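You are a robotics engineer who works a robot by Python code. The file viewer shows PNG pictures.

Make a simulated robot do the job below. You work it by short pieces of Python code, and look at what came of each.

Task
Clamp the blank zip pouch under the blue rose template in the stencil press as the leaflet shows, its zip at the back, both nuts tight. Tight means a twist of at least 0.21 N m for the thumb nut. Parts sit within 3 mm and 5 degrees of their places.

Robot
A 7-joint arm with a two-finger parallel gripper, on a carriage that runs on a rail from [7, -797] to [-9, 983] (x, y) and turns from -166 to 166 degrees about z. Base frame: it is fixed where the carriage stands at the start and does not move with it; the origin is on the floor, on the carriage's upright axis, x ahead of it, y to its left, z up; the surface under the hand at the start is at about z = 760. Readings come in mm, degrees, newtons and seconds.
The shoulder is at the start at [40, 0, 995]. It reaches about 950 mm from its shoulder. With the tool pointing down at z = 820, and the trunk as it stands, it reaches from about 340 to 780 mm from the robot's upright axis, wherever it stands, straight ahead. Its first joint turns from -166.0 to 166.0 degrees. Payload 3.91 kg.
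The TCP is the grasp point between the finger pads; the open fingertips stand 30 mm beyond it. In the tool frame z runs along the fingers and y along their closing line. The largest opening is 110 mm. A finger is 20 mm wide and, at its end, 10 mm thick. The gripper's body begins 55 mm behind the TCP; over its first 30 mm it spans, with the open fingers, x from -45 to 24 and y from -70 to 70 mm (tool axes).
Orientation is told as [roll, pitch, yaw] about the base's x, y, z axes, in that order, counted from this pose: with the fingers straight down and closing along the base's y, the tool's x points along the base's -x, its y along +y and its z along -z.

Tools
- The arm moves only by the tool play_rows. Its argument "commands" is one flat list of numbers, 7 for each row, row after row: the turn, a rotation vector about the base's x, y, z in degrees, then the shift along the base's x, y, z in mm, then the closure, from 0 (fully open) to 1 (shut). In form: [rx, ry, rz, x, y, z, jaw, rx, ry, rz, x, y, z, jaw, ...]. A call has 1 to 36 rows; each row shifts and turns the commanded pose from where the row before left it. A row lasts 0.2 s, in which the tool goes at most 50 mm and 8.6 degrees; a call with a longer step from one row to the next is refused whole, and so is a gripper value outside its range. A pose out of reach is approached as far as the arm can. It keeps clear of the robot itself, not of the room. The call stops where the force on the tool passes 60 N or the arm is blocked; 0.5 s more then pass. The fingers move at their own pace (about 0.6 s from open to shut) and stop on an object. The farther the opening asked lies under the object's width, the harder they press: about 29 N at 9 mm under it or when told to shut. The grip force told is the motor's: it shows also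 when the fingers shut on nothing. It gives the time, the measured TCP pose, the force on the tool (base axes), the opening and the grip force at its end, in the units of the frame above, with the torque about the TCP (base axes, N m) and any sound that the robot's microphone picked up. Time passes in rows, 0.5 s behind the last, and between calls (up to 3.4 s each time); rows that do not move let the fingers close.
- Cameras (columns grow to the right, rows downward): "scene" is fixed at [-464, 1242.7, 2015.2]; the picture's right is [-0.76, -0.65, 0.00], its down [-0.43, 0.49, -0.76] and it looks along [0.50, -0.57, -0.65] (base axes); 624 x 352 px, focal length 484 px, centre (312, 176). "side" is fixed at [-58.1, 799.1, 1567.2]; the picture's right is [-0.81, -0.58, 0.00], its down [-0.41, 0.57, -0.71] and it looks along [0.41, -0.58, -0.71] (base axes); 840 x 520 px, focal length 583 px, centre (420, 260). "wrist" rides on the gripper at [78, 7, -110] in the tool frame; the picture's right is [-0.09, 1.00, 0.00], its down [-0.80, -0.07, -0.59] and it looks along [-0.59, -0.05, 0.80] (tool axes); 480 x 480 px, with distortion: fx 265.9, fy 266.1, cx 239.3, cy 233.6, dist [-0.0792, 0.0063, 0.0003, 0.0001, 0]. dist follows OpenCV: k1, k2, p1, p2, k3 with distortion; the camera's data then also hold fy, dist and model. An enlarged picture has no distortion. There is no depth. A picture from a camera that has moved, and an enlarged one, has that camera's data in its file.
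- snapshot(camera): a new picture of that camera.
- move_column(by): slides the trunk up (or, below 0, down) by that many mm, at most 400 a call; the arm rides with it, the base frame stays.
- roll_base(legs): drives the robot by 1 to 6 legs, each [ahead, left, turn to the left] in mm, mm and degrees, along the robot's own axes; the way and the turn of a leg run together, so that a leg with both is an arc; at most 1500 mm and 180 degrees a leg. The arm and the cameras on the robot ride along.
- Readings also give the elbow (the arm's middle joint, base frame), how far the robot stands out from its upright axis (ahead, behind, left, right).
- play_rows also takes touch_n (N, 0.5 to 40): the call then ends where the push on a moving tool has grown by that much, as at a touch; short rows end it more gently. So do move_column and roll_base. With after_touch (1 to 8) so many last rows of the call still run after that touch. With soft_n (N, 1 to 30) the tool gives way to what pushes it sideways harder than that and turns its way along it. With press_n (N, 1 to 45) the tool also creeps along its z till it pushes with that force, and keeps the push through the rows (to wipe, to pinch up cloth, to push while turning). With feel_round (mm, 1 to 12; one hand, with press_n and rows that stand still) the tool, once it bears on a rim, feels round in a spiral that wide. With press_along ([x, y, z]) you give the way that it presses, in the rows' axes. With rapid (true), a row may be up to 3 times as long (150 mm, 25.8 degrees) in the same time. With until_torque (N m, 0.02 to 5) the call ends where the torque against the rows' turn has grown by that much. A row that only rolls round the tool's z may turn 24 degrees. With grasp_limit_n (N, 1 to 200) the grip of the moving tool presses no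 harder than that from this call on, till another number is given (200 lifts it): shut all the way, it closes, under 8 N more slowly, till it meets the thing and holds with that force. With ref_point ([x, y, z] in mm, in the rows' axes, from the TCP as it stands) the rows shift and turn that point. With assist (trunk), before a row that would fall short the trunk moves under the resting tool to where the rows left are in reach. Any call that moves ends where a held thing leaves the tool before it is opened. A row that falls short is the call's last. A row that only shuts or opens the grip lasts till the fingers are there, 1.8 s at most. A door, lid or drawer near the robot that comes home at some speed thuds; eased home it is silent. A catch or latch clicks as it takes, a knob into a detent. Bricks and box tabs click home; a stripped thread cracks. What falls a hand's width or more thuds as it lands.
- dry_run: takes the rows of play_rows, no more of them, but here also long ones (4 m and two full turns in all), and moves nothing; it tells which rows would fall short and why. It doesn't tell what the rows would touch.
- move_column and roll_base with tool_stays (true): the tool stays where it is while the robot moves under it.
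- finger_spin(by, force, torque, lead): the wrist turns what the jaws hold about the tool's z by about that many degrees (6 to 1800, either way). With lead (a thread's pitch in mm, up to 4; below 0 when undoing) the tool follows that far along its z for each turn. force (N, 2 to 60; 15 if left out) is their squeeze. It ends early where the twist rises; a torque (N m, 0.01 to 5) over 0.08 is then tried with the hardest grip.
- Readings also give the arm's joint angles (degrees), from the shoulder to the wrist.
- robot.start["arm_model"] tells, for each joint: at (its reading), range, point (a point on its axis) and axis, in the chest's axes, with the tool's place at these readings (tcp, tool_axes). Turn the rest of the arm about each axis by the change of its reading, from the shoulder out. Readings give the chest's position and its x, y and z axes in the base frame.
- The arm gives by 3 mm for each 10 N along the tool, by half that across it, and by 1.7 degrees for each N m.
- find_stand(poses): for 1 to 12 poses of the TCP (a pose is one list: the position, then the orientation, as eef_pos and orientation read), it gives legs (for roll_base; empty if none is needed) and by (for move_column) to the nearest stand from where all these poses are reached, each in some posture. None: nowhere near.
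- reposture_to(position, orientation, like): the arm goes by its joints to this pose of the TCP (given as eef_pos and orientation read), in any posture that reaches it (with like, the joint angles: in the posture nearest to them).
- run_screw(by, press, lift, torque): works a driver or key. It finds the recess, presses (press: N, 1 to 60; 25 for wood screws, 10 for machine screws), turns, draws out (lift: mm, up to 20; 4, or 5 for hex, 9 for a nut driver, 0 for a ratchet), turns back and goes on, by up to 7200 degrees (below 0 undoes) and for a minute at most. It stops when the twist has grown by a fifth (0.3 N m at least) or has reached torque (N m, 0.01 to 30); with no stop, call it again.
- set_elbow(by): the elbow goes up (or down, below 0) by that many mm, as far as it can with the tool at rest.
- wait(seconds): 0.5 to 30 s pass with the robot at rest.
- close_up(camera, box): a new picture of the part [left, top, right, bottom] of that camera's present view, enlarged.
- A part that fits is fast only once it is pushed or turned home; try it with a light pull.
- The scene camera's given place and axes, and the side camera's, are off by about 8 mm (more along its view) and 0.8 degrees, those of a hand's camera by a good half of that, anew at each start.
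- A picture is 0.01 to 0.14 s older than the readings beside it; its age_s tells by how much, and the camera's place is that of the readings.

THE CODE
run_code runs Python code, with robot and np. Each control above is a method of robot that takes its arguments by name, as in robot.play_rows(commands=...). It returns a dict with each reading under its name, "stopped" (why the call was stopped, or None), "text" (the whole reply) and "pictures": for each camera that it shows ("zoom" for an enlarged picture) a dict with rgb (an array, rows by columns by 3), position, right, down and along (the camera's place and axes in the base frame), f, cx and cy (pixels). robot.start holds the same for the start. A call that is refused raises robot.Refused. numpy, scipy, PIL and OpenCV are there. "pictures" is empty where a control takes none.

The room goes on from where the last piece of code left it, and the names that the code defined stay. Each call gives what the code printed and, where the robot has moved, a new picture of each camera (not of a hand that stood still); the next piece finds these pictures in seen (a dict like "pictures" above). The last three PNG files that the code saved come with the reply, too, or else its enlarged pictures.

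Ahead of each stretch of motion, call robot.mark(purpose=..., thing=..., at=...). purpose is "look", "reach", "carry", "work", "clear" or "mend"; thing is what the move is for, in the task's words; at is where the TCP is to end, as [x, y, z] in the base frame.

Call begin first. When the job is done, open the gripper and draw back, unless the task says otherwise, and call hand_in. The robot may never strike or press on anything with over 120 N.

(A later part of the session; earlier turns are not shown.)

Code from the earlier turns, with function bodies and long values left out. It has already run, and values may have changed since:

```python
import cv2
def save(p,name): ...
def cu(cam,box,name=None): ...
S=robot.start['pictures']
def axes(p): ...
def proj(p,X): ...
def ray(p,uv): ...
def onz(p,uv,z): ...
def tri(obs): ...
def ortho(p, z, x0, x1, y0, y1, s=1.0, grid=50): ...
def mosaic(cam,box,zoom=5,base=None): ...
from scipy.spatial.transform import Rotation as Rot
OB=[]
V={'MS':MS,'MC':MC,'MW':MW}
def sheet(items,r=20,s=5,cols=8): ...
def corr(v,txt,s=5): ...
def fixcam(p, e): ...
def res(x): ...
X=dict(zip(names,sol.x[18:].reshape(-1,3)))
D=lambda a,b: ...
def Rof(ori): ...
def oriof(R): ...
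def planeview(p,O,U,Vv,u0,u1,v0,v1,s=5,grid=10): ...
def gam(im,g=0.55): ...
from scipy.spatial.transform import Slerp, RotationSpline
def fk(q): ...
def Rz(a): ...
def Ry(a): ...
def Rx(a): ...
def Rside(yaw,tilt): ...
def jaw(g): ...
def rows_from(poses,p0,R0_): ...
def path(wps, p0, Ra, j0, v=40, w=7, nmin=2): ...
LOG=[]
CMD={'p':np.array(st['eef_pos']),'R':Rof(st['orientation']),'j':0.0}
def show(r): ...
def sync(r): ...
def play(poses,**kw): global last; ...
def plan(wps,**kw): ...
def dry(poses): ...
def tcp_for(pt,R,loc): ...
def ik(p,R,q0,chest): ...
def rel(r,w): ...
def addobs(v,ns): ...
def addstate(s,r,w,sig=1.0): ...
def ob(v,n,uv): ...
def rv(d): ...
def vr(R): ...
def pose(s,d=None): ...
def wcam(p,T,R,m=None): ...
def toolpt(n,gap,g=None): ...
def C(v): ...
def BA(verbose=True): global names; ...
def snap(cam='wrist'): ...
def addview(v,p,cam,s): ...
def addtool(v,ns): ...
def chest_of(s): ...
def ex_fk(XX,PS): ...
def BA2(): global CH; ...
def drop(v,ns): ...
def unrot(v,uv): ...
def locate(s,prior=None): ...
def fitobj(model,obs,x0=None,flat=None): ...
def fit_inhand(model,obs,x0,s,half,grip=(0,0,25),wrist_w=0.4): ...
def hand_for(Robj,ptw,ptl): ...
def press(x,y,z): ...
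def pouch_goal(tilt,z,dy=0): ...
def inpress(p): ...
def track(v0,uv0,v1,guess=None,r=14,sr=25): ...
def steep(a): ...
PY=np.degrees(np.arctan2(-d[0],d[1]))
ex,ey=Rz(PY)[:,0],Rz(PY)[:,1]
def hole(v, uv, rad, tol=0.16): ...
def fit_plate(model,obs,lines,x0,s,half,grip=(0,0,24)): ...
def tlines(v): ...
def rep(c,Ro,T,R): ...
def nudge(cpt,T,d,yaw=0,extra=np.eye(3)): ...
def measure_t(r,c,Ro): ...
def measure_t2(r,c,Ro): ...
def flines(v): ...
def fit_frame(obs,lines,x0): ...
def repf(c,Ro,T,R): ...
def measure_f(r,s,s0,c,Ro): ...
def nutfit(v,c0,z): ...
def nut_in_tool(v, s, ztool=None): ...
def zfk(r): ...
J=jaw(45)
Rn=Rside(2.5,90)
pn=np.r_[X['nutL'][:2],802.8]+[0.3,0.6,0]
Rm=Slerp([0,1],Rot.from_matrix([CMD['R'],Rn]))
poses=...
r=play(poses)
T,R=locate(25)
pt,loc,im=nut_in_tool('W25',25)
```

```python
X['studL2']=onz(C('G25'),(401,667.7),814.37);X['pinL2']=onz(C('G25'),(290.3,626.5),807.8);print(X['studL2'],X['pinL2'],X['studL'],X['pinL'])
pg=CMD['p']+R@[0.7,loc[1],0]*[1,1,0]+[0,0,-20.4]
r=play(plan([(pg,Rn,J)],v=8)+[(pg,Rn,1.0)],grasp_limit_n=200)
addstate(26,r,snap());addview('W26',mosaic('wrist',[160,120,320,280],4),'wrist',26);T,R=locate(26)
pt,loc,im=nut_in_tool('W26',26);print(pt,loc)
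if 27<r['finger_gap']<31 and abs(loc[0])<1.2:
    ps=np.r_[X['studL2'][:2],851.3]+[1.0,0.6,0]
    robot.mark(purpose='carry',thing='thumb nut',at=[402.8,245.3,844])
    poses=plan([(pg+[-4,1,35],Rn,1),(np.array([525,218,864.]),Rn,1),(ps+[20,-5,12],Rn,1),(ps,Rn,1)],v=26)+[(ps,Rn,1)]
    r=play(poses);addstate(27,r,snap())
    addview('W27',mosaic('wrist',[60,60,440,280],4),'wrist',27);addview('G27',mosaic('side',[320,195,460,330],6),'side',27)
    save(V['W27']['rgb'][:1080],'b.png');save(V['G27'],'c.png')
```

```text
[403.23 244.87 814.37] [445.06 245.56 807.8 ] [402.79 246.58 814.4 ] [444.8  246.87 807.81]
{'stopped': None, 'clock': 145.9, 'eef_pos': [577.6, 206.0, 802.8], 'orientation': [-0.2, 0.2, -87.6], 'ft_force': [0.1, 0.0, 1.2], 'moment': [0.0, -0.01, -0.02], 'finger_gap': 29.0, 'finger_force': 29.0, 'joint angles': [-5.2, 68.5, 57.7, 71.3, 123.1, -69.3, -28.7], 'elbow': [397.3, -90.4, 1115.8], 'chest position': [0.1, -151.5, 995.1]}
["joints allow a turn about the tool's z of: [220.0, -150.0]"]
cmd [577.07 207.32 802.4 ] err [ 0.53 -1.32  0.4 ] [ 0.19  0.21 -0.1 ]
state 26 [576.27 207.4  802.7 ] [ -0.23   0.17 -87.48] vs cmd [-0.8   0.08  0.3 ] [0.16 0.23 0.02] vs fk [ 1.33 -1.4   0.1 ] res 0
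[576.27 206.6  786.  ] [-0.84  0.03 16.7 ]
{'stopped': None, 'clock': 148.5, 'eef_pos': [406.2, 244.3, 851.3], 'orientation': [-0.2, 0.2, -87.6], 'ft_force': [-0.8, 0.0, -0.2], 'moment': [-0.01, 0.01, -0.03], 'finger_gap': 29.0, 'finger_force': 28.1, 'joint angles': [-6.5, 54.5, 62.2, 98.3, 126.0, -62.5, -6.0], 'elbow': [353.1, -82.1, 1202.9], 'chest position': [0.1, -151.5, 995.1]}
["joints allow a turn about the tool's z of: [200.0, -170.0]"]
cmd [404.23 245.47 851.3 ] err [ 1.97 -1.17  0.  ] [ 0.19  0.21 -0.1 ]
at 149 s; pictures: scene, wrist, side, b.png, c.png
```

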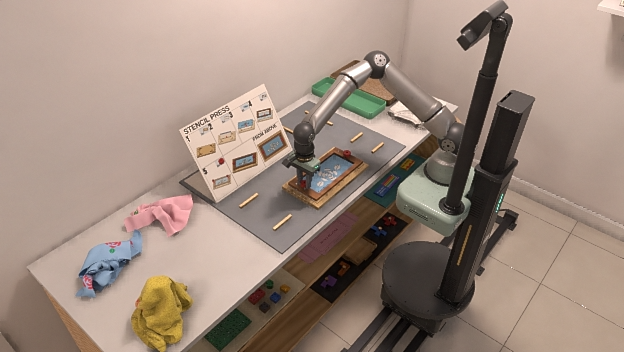

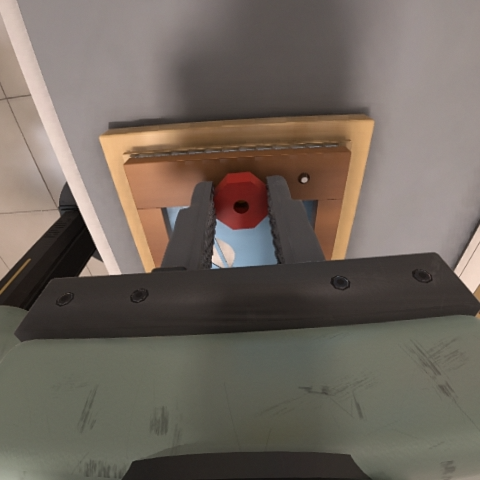

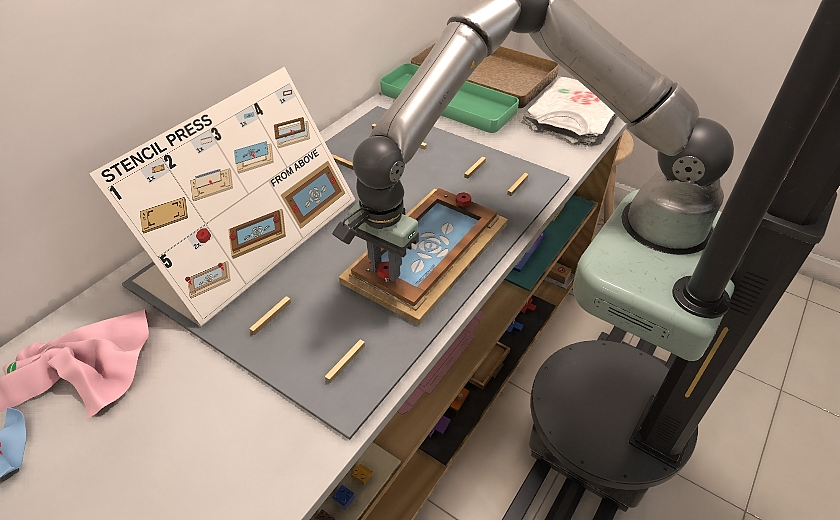

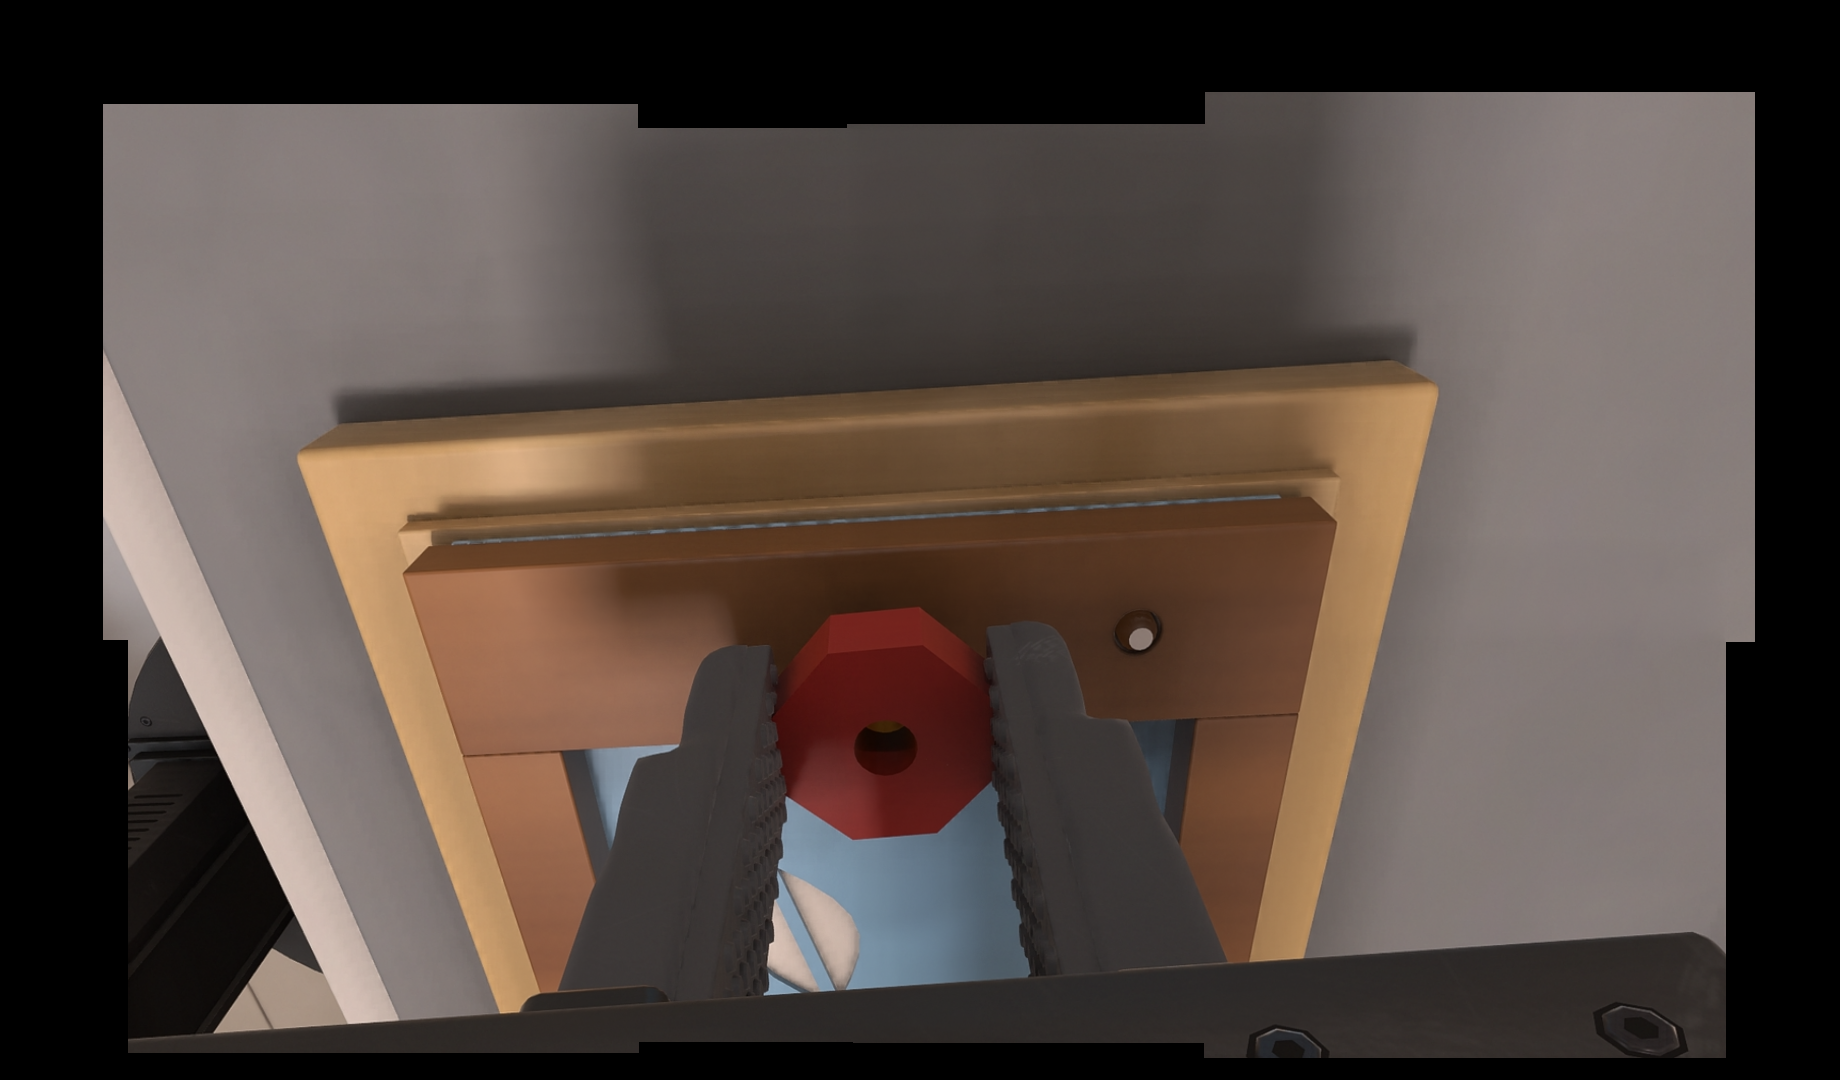

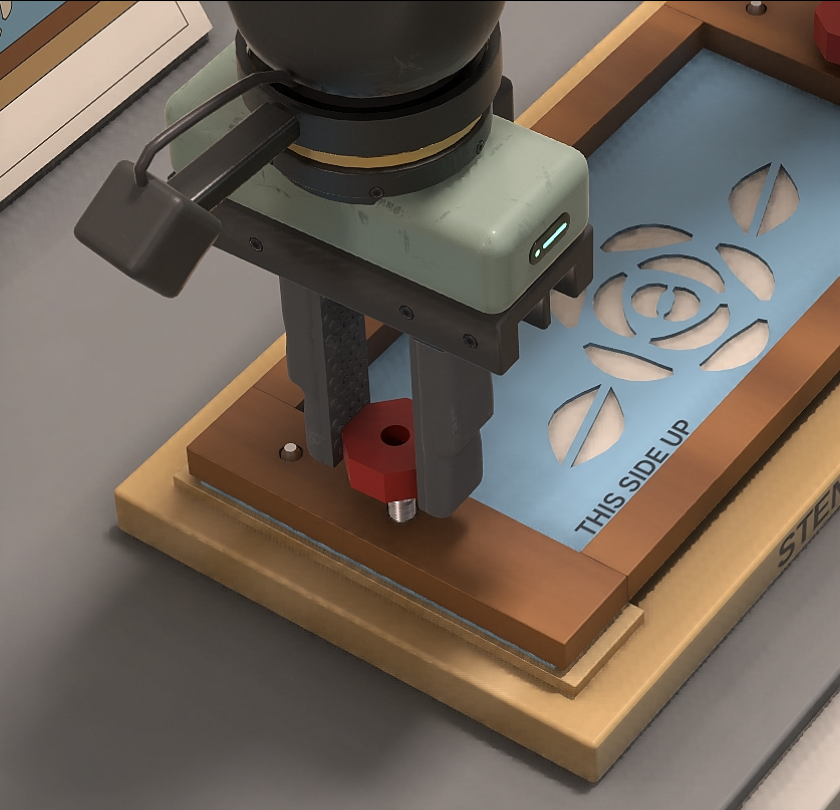

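```python
for i,uv in enumerate([(470,341.5),(406,312.5),(256,244.5)]): ob('G27','scr%d'%i,uv)
X['fFL2']=onz(C('G25'),(564,824),805.3);X['fBL2']=onz(C('G25'),(186.5,626.5),805.3)
for n,uv in {'pinL2':(1141,638.5),'fFL2':(403,573),'fBL2':(1337,521)}.items(): ob('W27',n,uv)
T,R=locate(27)
uvw=hole('W27',(886,748),55,0.3)
pt,rs=tri([(C('W27'),uvw),(C('G27'),(394.5,435.5))]);print(uvw,pt,rs,pt-X['studL2'],(pt-T)@R,T+R@loc-X['studL2'])
print('stud from pin',X['pinL2']-42*ex)
save(gam(sheet([('G25','s',np.array([401,667.7])),('G25','p',np.array([290.3,626.5])),('G25','f',np.array([564,824.])),('G25','f',np.array([186.5,626.5])),('G27','n',np.array([394.5,435.5]))]+[o for o in OB if o[0] in('G27','W27')]),0.7),'a.png')
```

```text
state 27 [404.95 244.72 851.48] [ -0.22   0.05 -87.7 ] vs cmd [ 0.72 -0.75  0.18] [ 0.04  0.22 -0.2 ] vs fk [ 2.14 -1.27  0.75] res 1.111355937159308
[885.42 747.69] [404.97 244.13 834.89] [0.2 0.2] [ 1.74 -0.74 20.52] [-0.6   0.06 16.59] [ 1.72 -0.98 20.41]
stud from pin [403.06 245.23 807.8 ]
at 149 s; pictures: a.png
```

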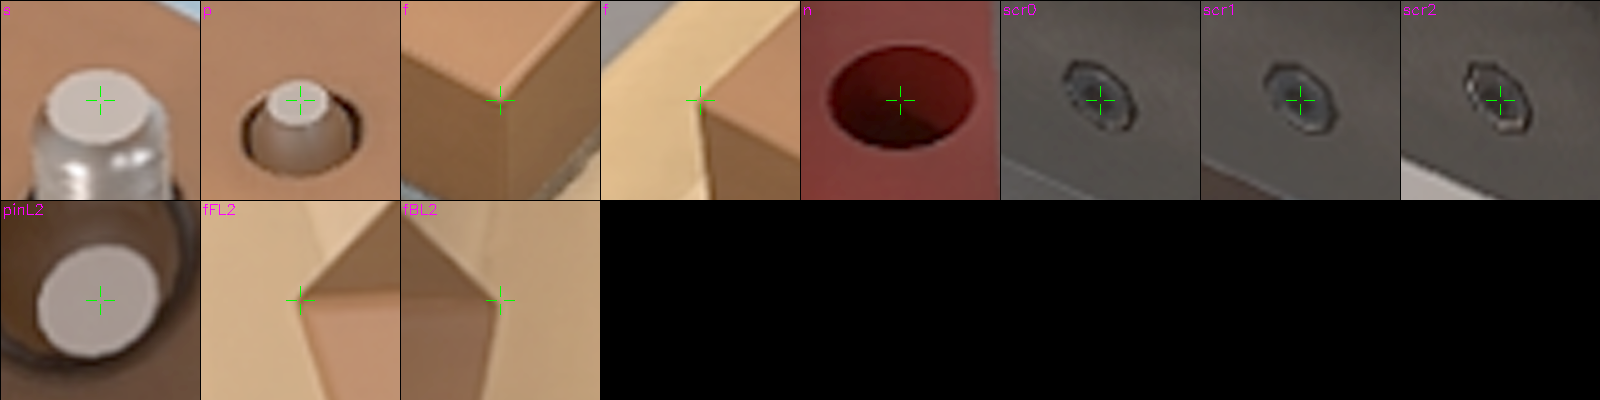

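```python
p0=CMD['p']+[-1.7,1.1,0]
r=play([(p0+[0,0,-dz],Rn,1) for dz in (0.8,1.8,3,4,5,5.8,6.6,7.4,8.2,8.8)],touch_n=3);print(zfk(r))
a=cu('side',[350,245,430,295]);save(a,'a.png')
if zfk(r)<845:
    robot.mark(purpose='work',thing='thumb nut',at=[403,245.4,839])
    CMD['R']=Rn
    r=play([(CMD['p'],Rz(-a_)@Rn,1) for a_ in (0,10,28,48,68,82,90)],press_n=5,until_torque=0.2);print(zfk(r))
    save(cu('side',[350,245,430,295]),'b.png')
```

```text
{'stopped': "stopped in row 10: the force on the tool changed by as much as was asked; the commanded pose now lies on the row's line, as far along as the tool got", 'clock': 151.0, 'eef_pos': [402.2, 246.0, 845.0], 'orientation': [-0.2, 0.1, -87.6], 'ft_force': [-1.1, 0.7, -3.2], 'moment': [-0.03, -0.04, 0.01], 'finger_gap': 29.0, 'finger_force': 28.8, 'joint angles': [-7.0, 54.9, 61.7, 98.6, 125.5, -61.9, -5.3], 'elbow': [355.7, -79.5, 1197.6], 'chest position': [0.2, -151.4, 995.0]}
["joints allow a turn about the tool's z of: [200.0, -170.0]", "stopped in row 10: the force on the tool changed by as much as was asked; the commanded pose now lies on the row's line, as far along as the tool got"]
cmd [402.53 246.57 842.5 ] err [-0.33 -0.57  2.5 ] [ 0.09  0.2  -0.1 ]
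844.2
{'stopped': None, 'clock': 152.8, 'eef_pos': [403.9, 245.8, 844.6], 'orientation': [-0.1, 0.2, -177.4], 'ft_force': [3.2, -1.5, 6.3], 'moment': [-0.05, 0.09, 0.04], 'finger_gap': 29.0, 'finger_force': 28.9, 'joint angles': [-16.5, 45.2, 44.5, 98.7, 141.0, -52.5, 74.4], 'elbow': [312.5, -45.2, 1245.0], 'chest position': [0.1, -151.8, 995.1]}
["joints allow a turn about the tool's z of: [110.0, -260.0]"]
cmd [402.2 246.  845. ] err [ 1.7 -0.2 -0.4] [ 0.11 -0.2   0.1 ]
843.68
at 153 s; pictures: scene, wrist, side, a.png, b.png
```

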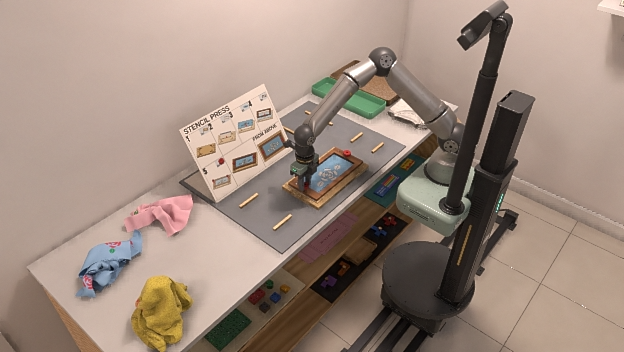

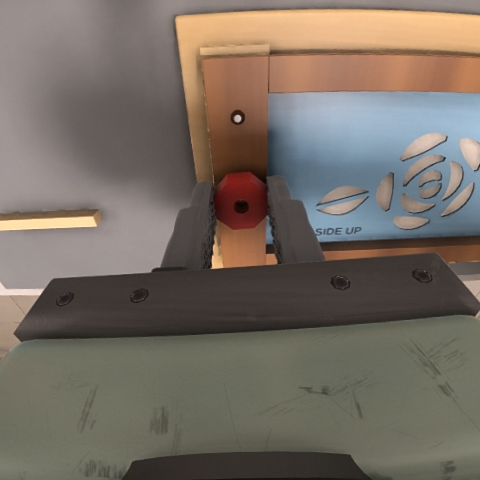

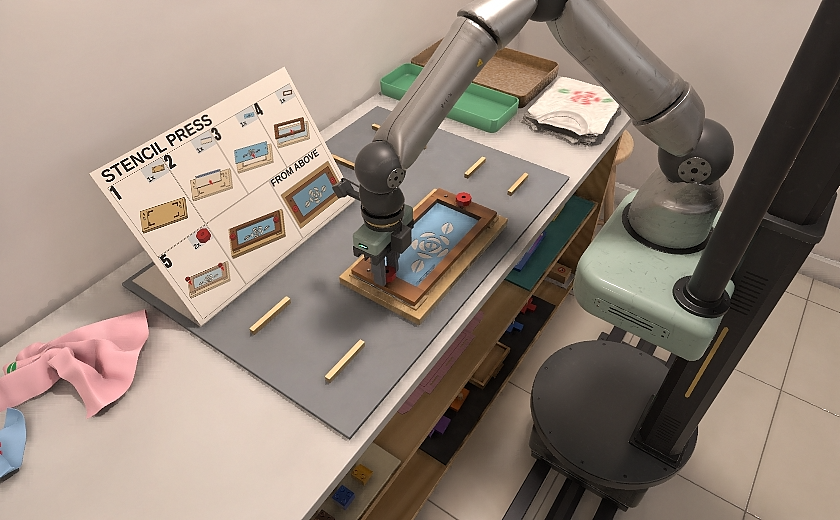

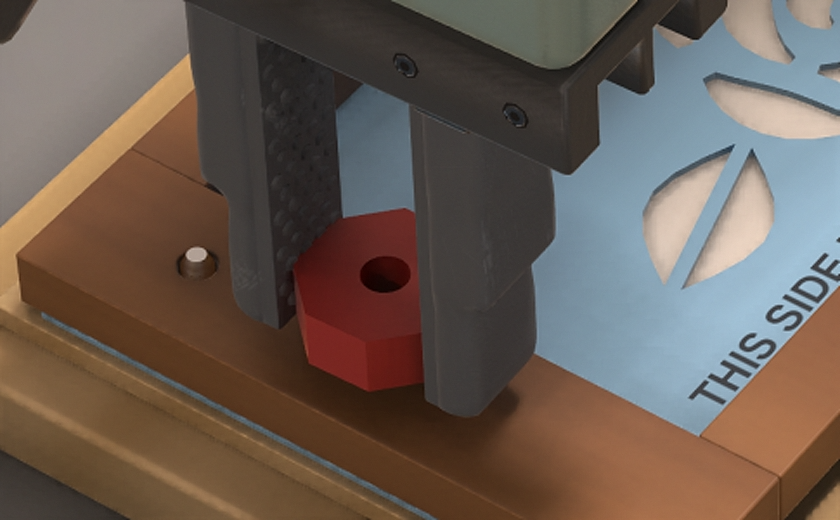

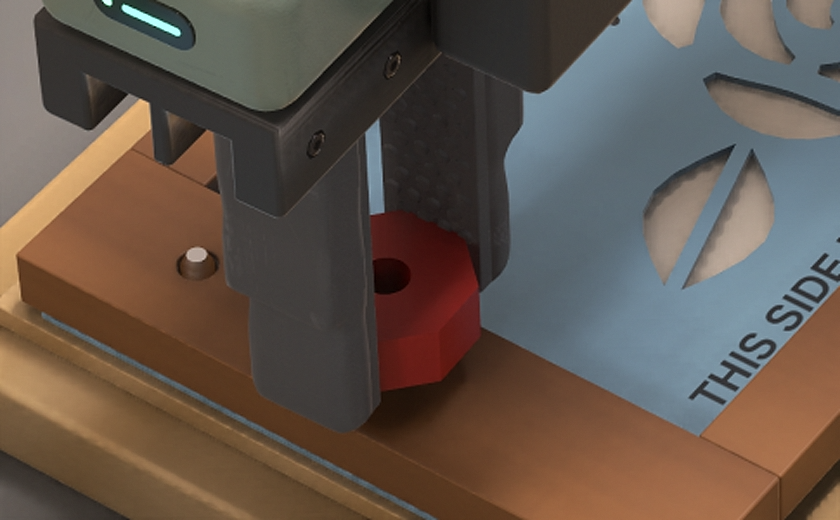

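```python
r=robot.finger_spin(by=1800,force=15,torque=0.31,lead=1.25);print(r['text']);LOG.append((None,r));last=r;sync(r);print(zfk(r))
save(cu('side',[350,245,430,295]),'a.png');save(cu('wrist',[170,130,310,270]),'b.png')
```

```text
clock: 211.6
eef_pos: [401.6, 245.1, 840.1]
orientation: [-0.2, 0.4, -107.2]
ft_force: [-0.2, 0.7, 1.0]
mean force: [-0.17, -0.03, 0.11]
moment: [0.01, 0.0, 0.0]
finger_gap: 45.2
finger_force: 0.2
joint angles: [-7.6, 54.0, 60.0, 99.3, 126.3, -60.0, 14.1]
elbow: [353.9, -81.3, 1203.1]
trunk travel left (down, up): [-440.0, 150.0]
robot x, y, heading: [3.2, -151.6, -0.5]
stands out: [459.0, 209.0, 1346.0, 857.0]
chest position: [0.1, -151.5, 995.1]
chest axes: [[1.0, -0.0048, 0.0], [0.0048, 1.0, 0.0], [0.0, 0.0, 1.0]]
fingers rolled: 1366.0
strokes: 11
stopped: the twist at the wrist rose to the torque asked for
839.71
at 212 s; pictures: scene, wrist, side, a.png, b.png
```

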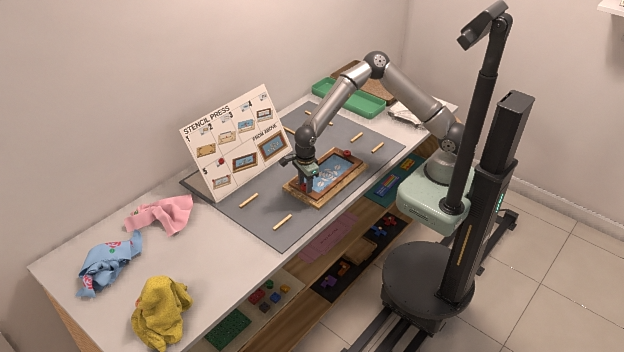

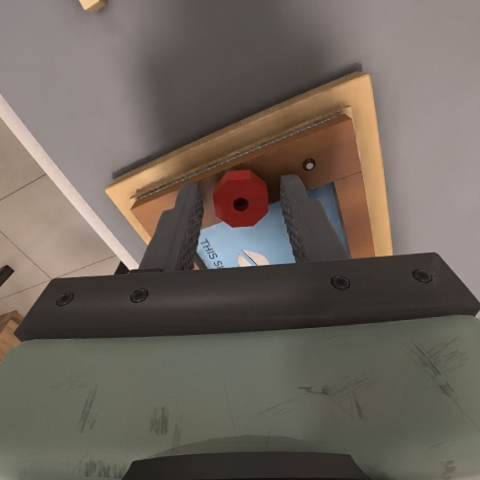

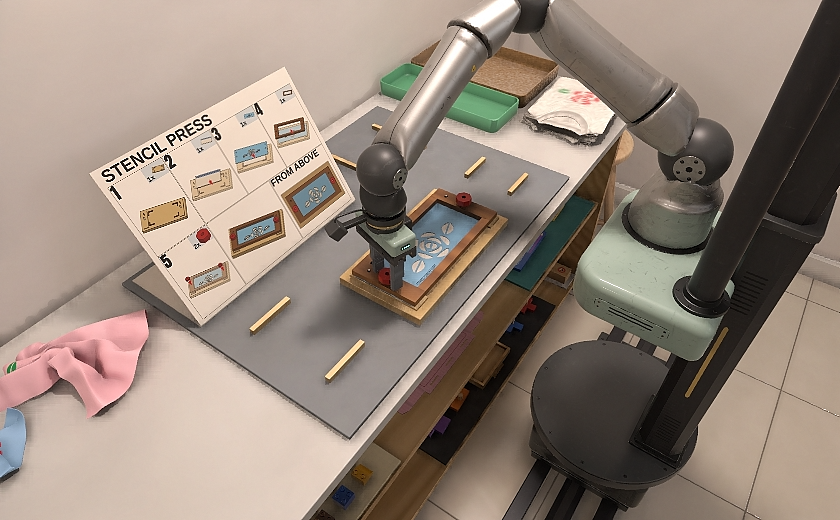

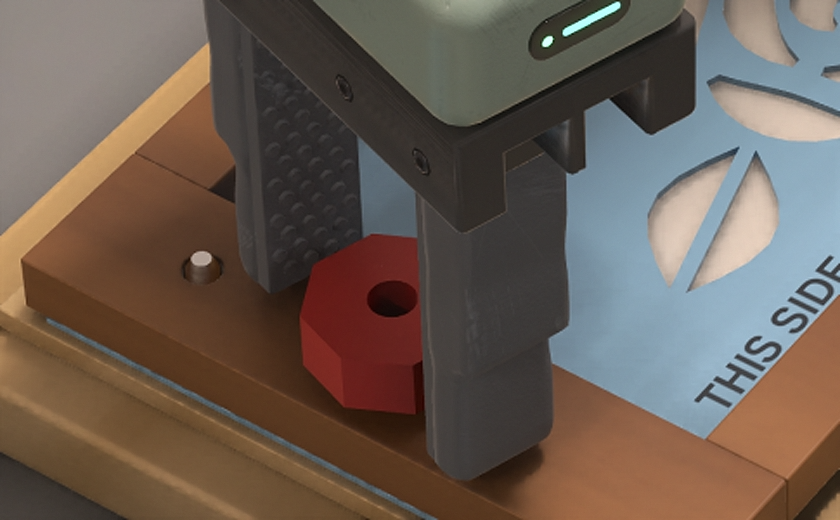

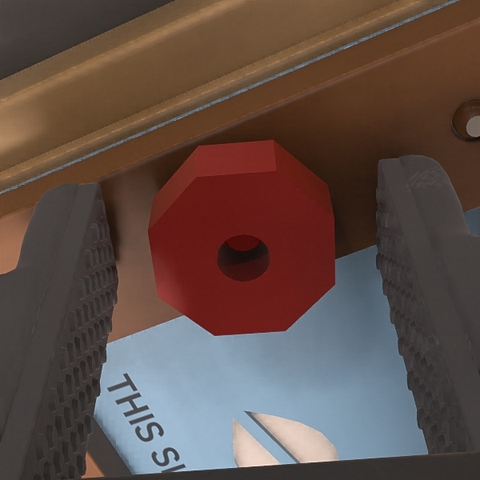

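```python
pe=CMD['p']+[10,0,170]
robot.mark(purpose='clear',thing='thumb nut',at=pe.tolist())
poses=plan([(CMD['p']+[0,0,35],CMD['R'],0),(pe,CMD['R'],0)],v=30)
poses=[(p,R_,jaw(45) if i<1 else 0.0) for i,(p,R_,j) in enumerate(poses)]
r=play(poses);addstate(28,r,snap())
addview('G28',mosaic('side',[320,165,540,335],6),'side',28);addview('W28',mosaic('wrist',[110,40,380,280],4),'wrist',28)
save(V['G28'],'a.png');save(V['W28'],'b.png')
a=S['scene']['rgb'].astype(int);b=snap('scene')['rgb'].astype(int)
save(cv2.resize(np.vstack([b,np.abs(a-b)*3]).clip(0,255).astype(np.uint8),None,fx=1.8,fy=1.8),'c.png')
```

```text
{'stopped': None, 'clock': 213.4, 'eef_pos': [412.8, 244.7, 1009.9], 'orientation': [-0.2, 0.5, -107.1], 'ft_force': [1.2, 0.6, -0.5], 'moment': [0.0, -0.02, 0.04], 'finger_gap': 109.6, 'finger_force': 0.2, 'joint angles': [-3.3, 43.5, 70.6, 88.3, 138.5, -77.6, 4.7], 'elbow': [310.6, -100.9, 1263.5], 'chest position': [0.1, -151.5, 995.0]}
["joints allow a turn about the tool's z of: [180.0, -190.0]"]
cmd [ 411.6  245.1 1010.1] err [ 1.2 -0.4 -0.2] [ 0.1  -0.03  0.1 ]
at 213 s; pictures: scene, wrist, side, a.png, b.png, c.png
```

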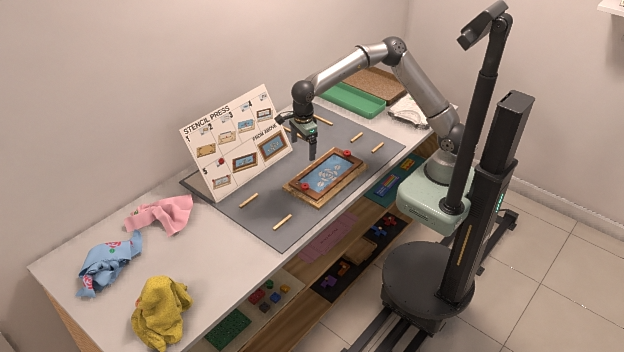

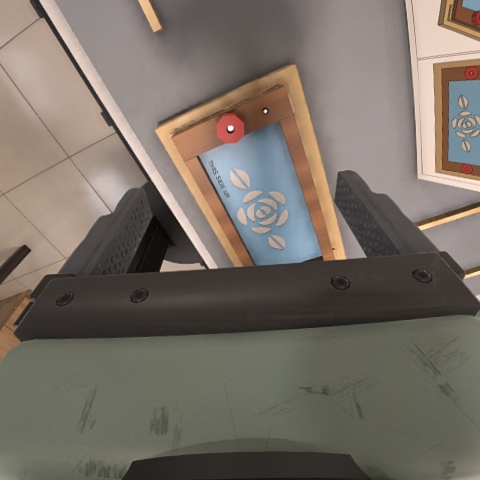

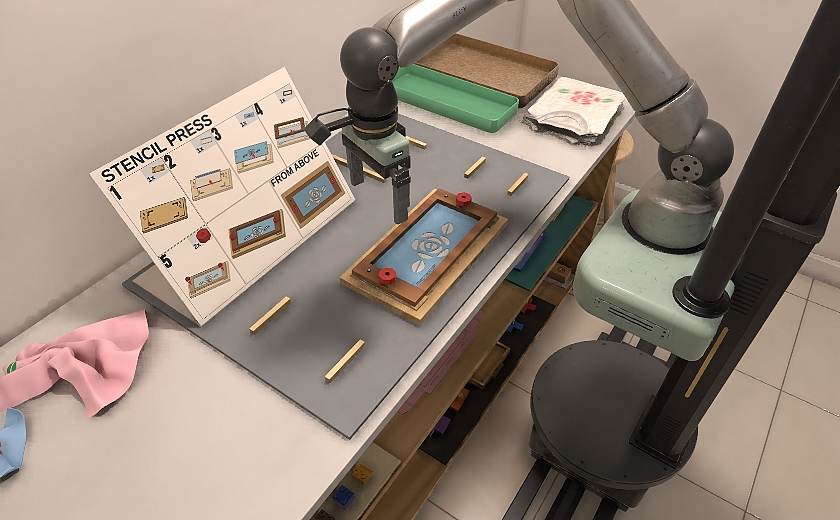

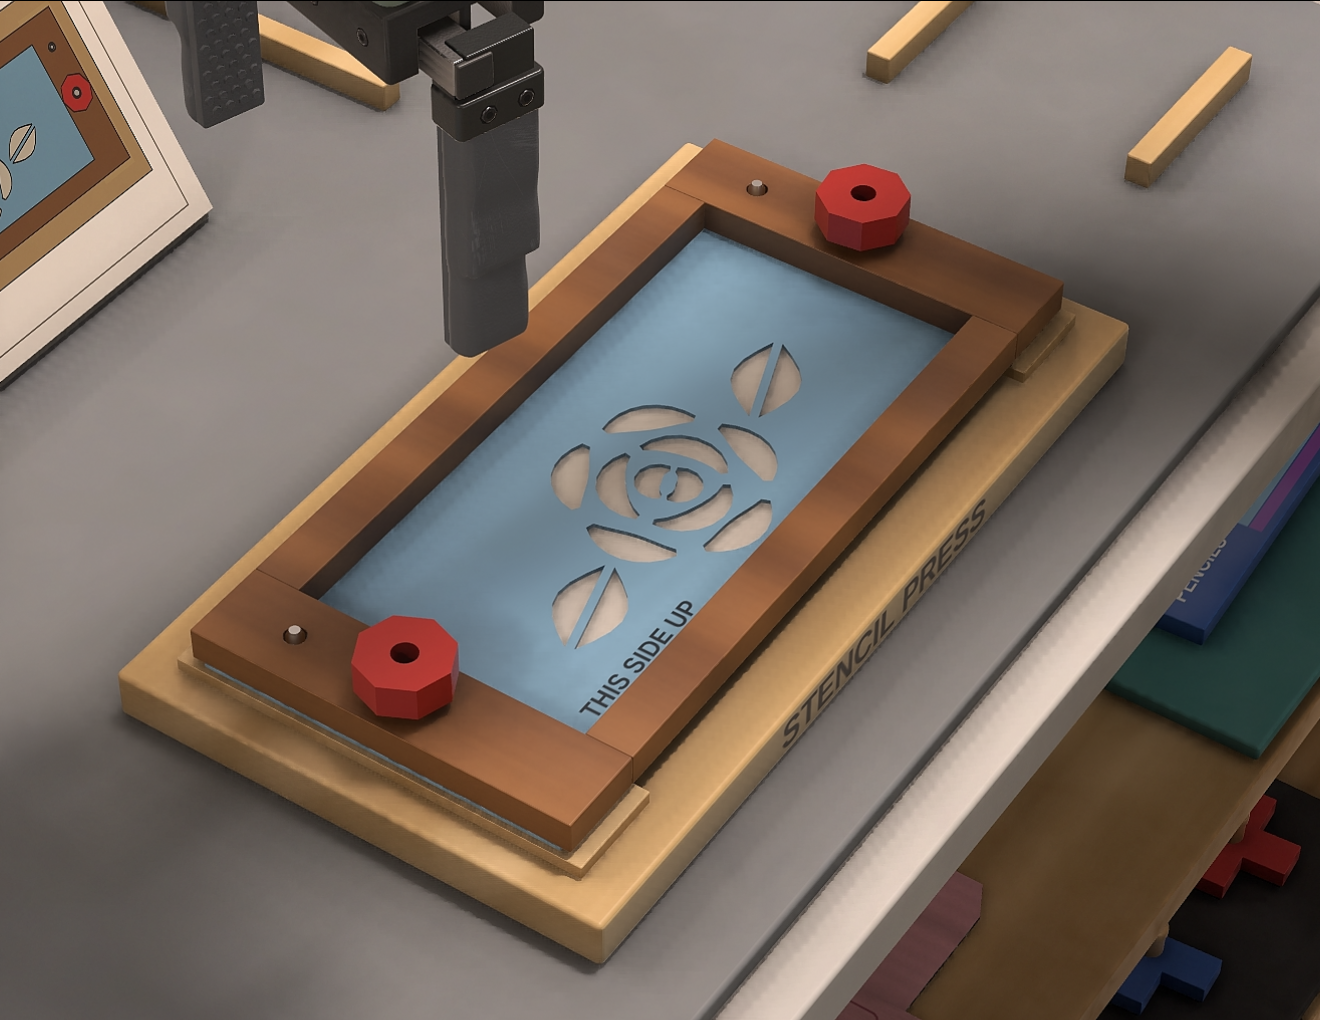

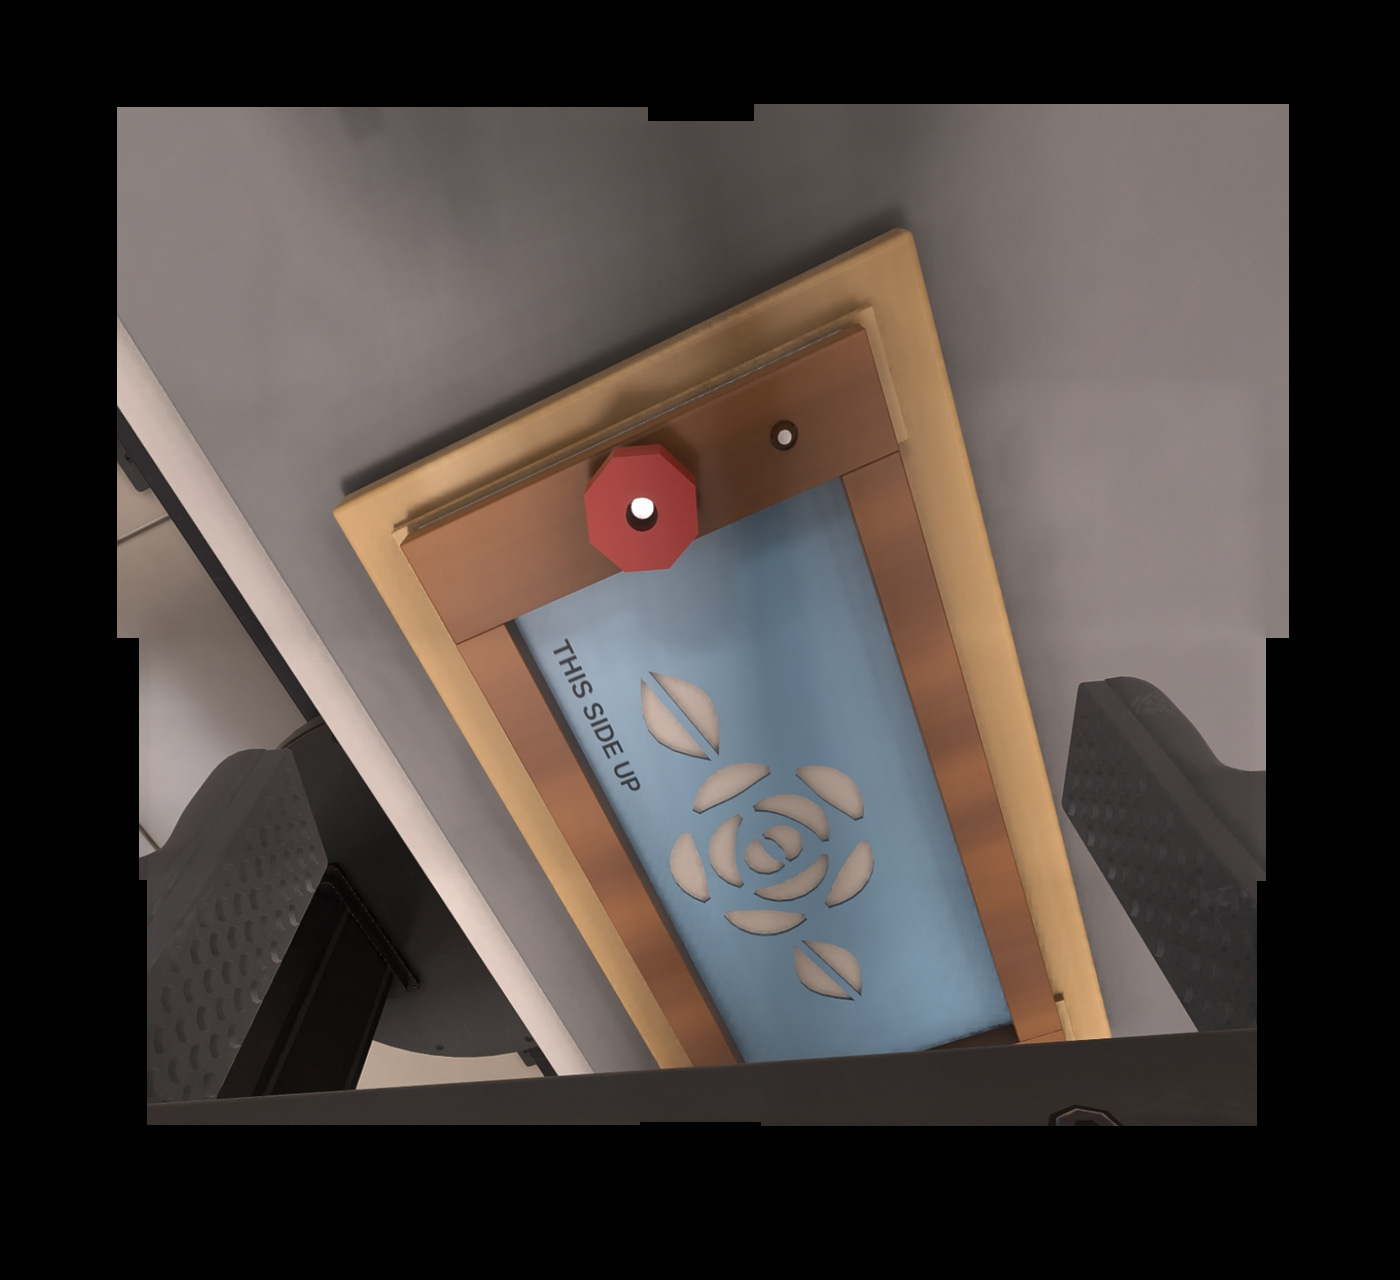

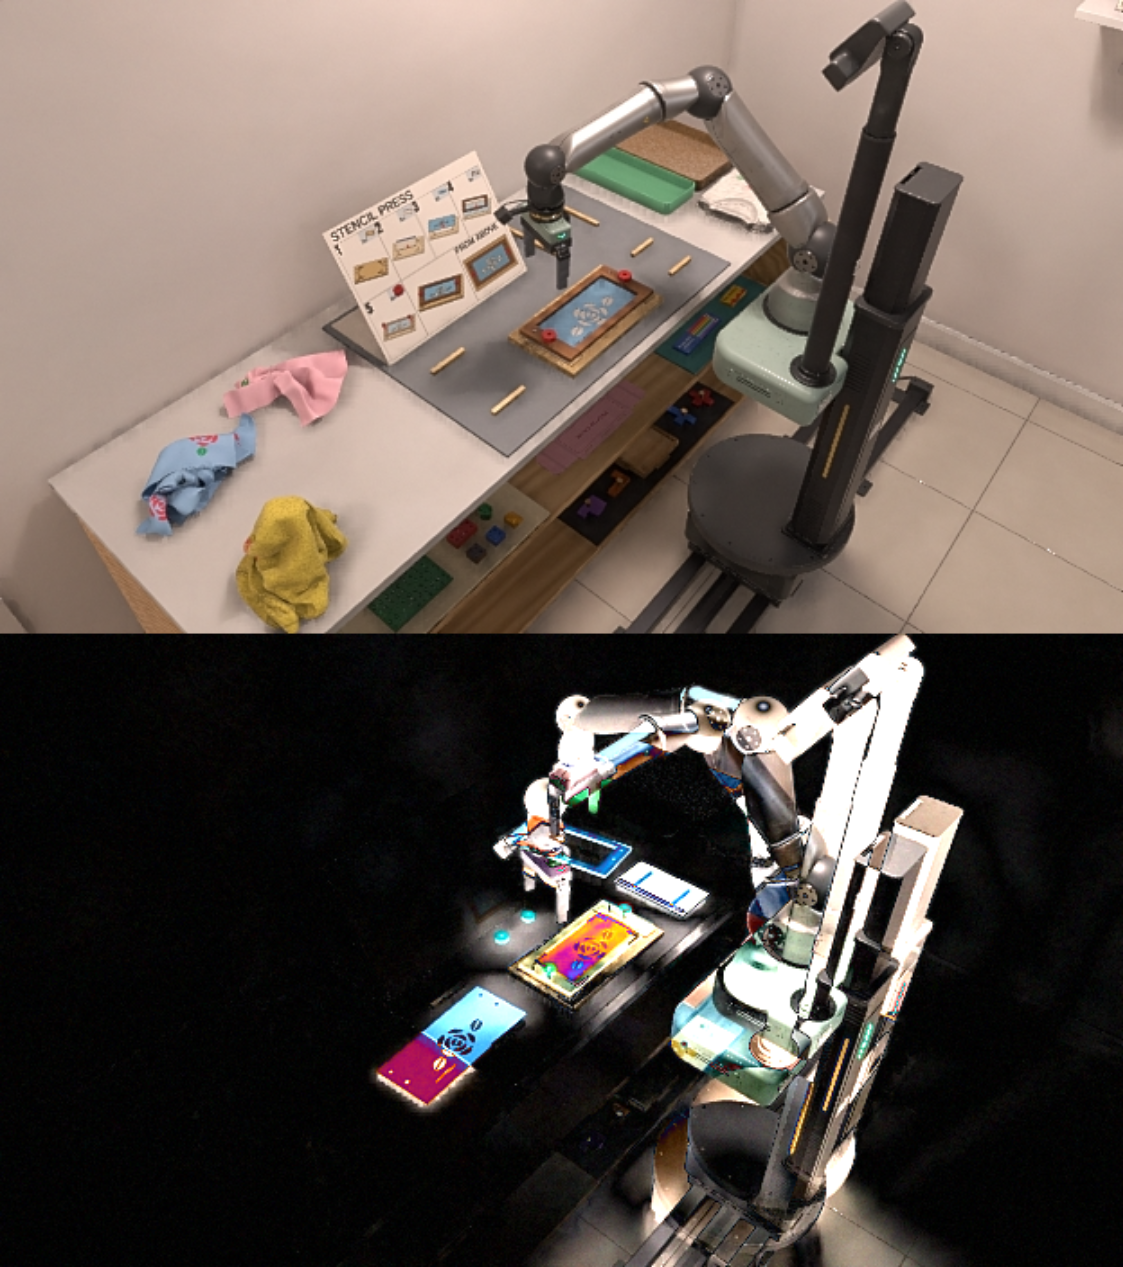

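```python
cg=C('G28');pl=onz(cg,(294,629),807.8);pr=onz(cg,(757,183.5),807.8)
d=pl-pr;yaw=np.degrees(np.arctan2(-d[0],d[1]));e1=Rz(yaw)[:,0]
print('press shift',pl-X['pinL'],pr-X['pinR'],yaw-PY)
for n,pin,uv in(('L',pl,(405,652.5)),('R',pr,(863,192.5))):
    s=pin-42*e1;uv=hole('G28',uv,22,0.3);zs=np.arange(815,830,0.05)
    er=[np.linalg.norm(proj(cg,[s[0],s[1],z])-uv) for z in zs];print(n,'nut top',zs[np.argmin(er)],min(er),'expected',791.7+1.5+12+17)
c0=(pl+pr)/2-42*e1
print('frame corners',[((onz(cg,uv,805.2)-c0)@Rz(yaw))[:2] for uv in[(190.5,630),(569.5,826),(1064,283.5),(715,138.5)]])
```

```text
press shift [-1.31 -1.13 -0.01] [ 0.52 -0.81  0.05] 0.4095265679491562
L nut top 822.0999999999935 0.15416269934389976 expected 822.2
R nut top 822.4999999999932 0.5060563726096496 expected 822.2
frame corners [array([ 69.32, 145.9 ]), array([-70.03, 146.04]), array([ -70.21, -145.2 ]), array([  69.49, -145.79])]
at 213 s; pictures: none, as the robot has not moved
```

Request:
hand_in()

```text
Handed in.
```

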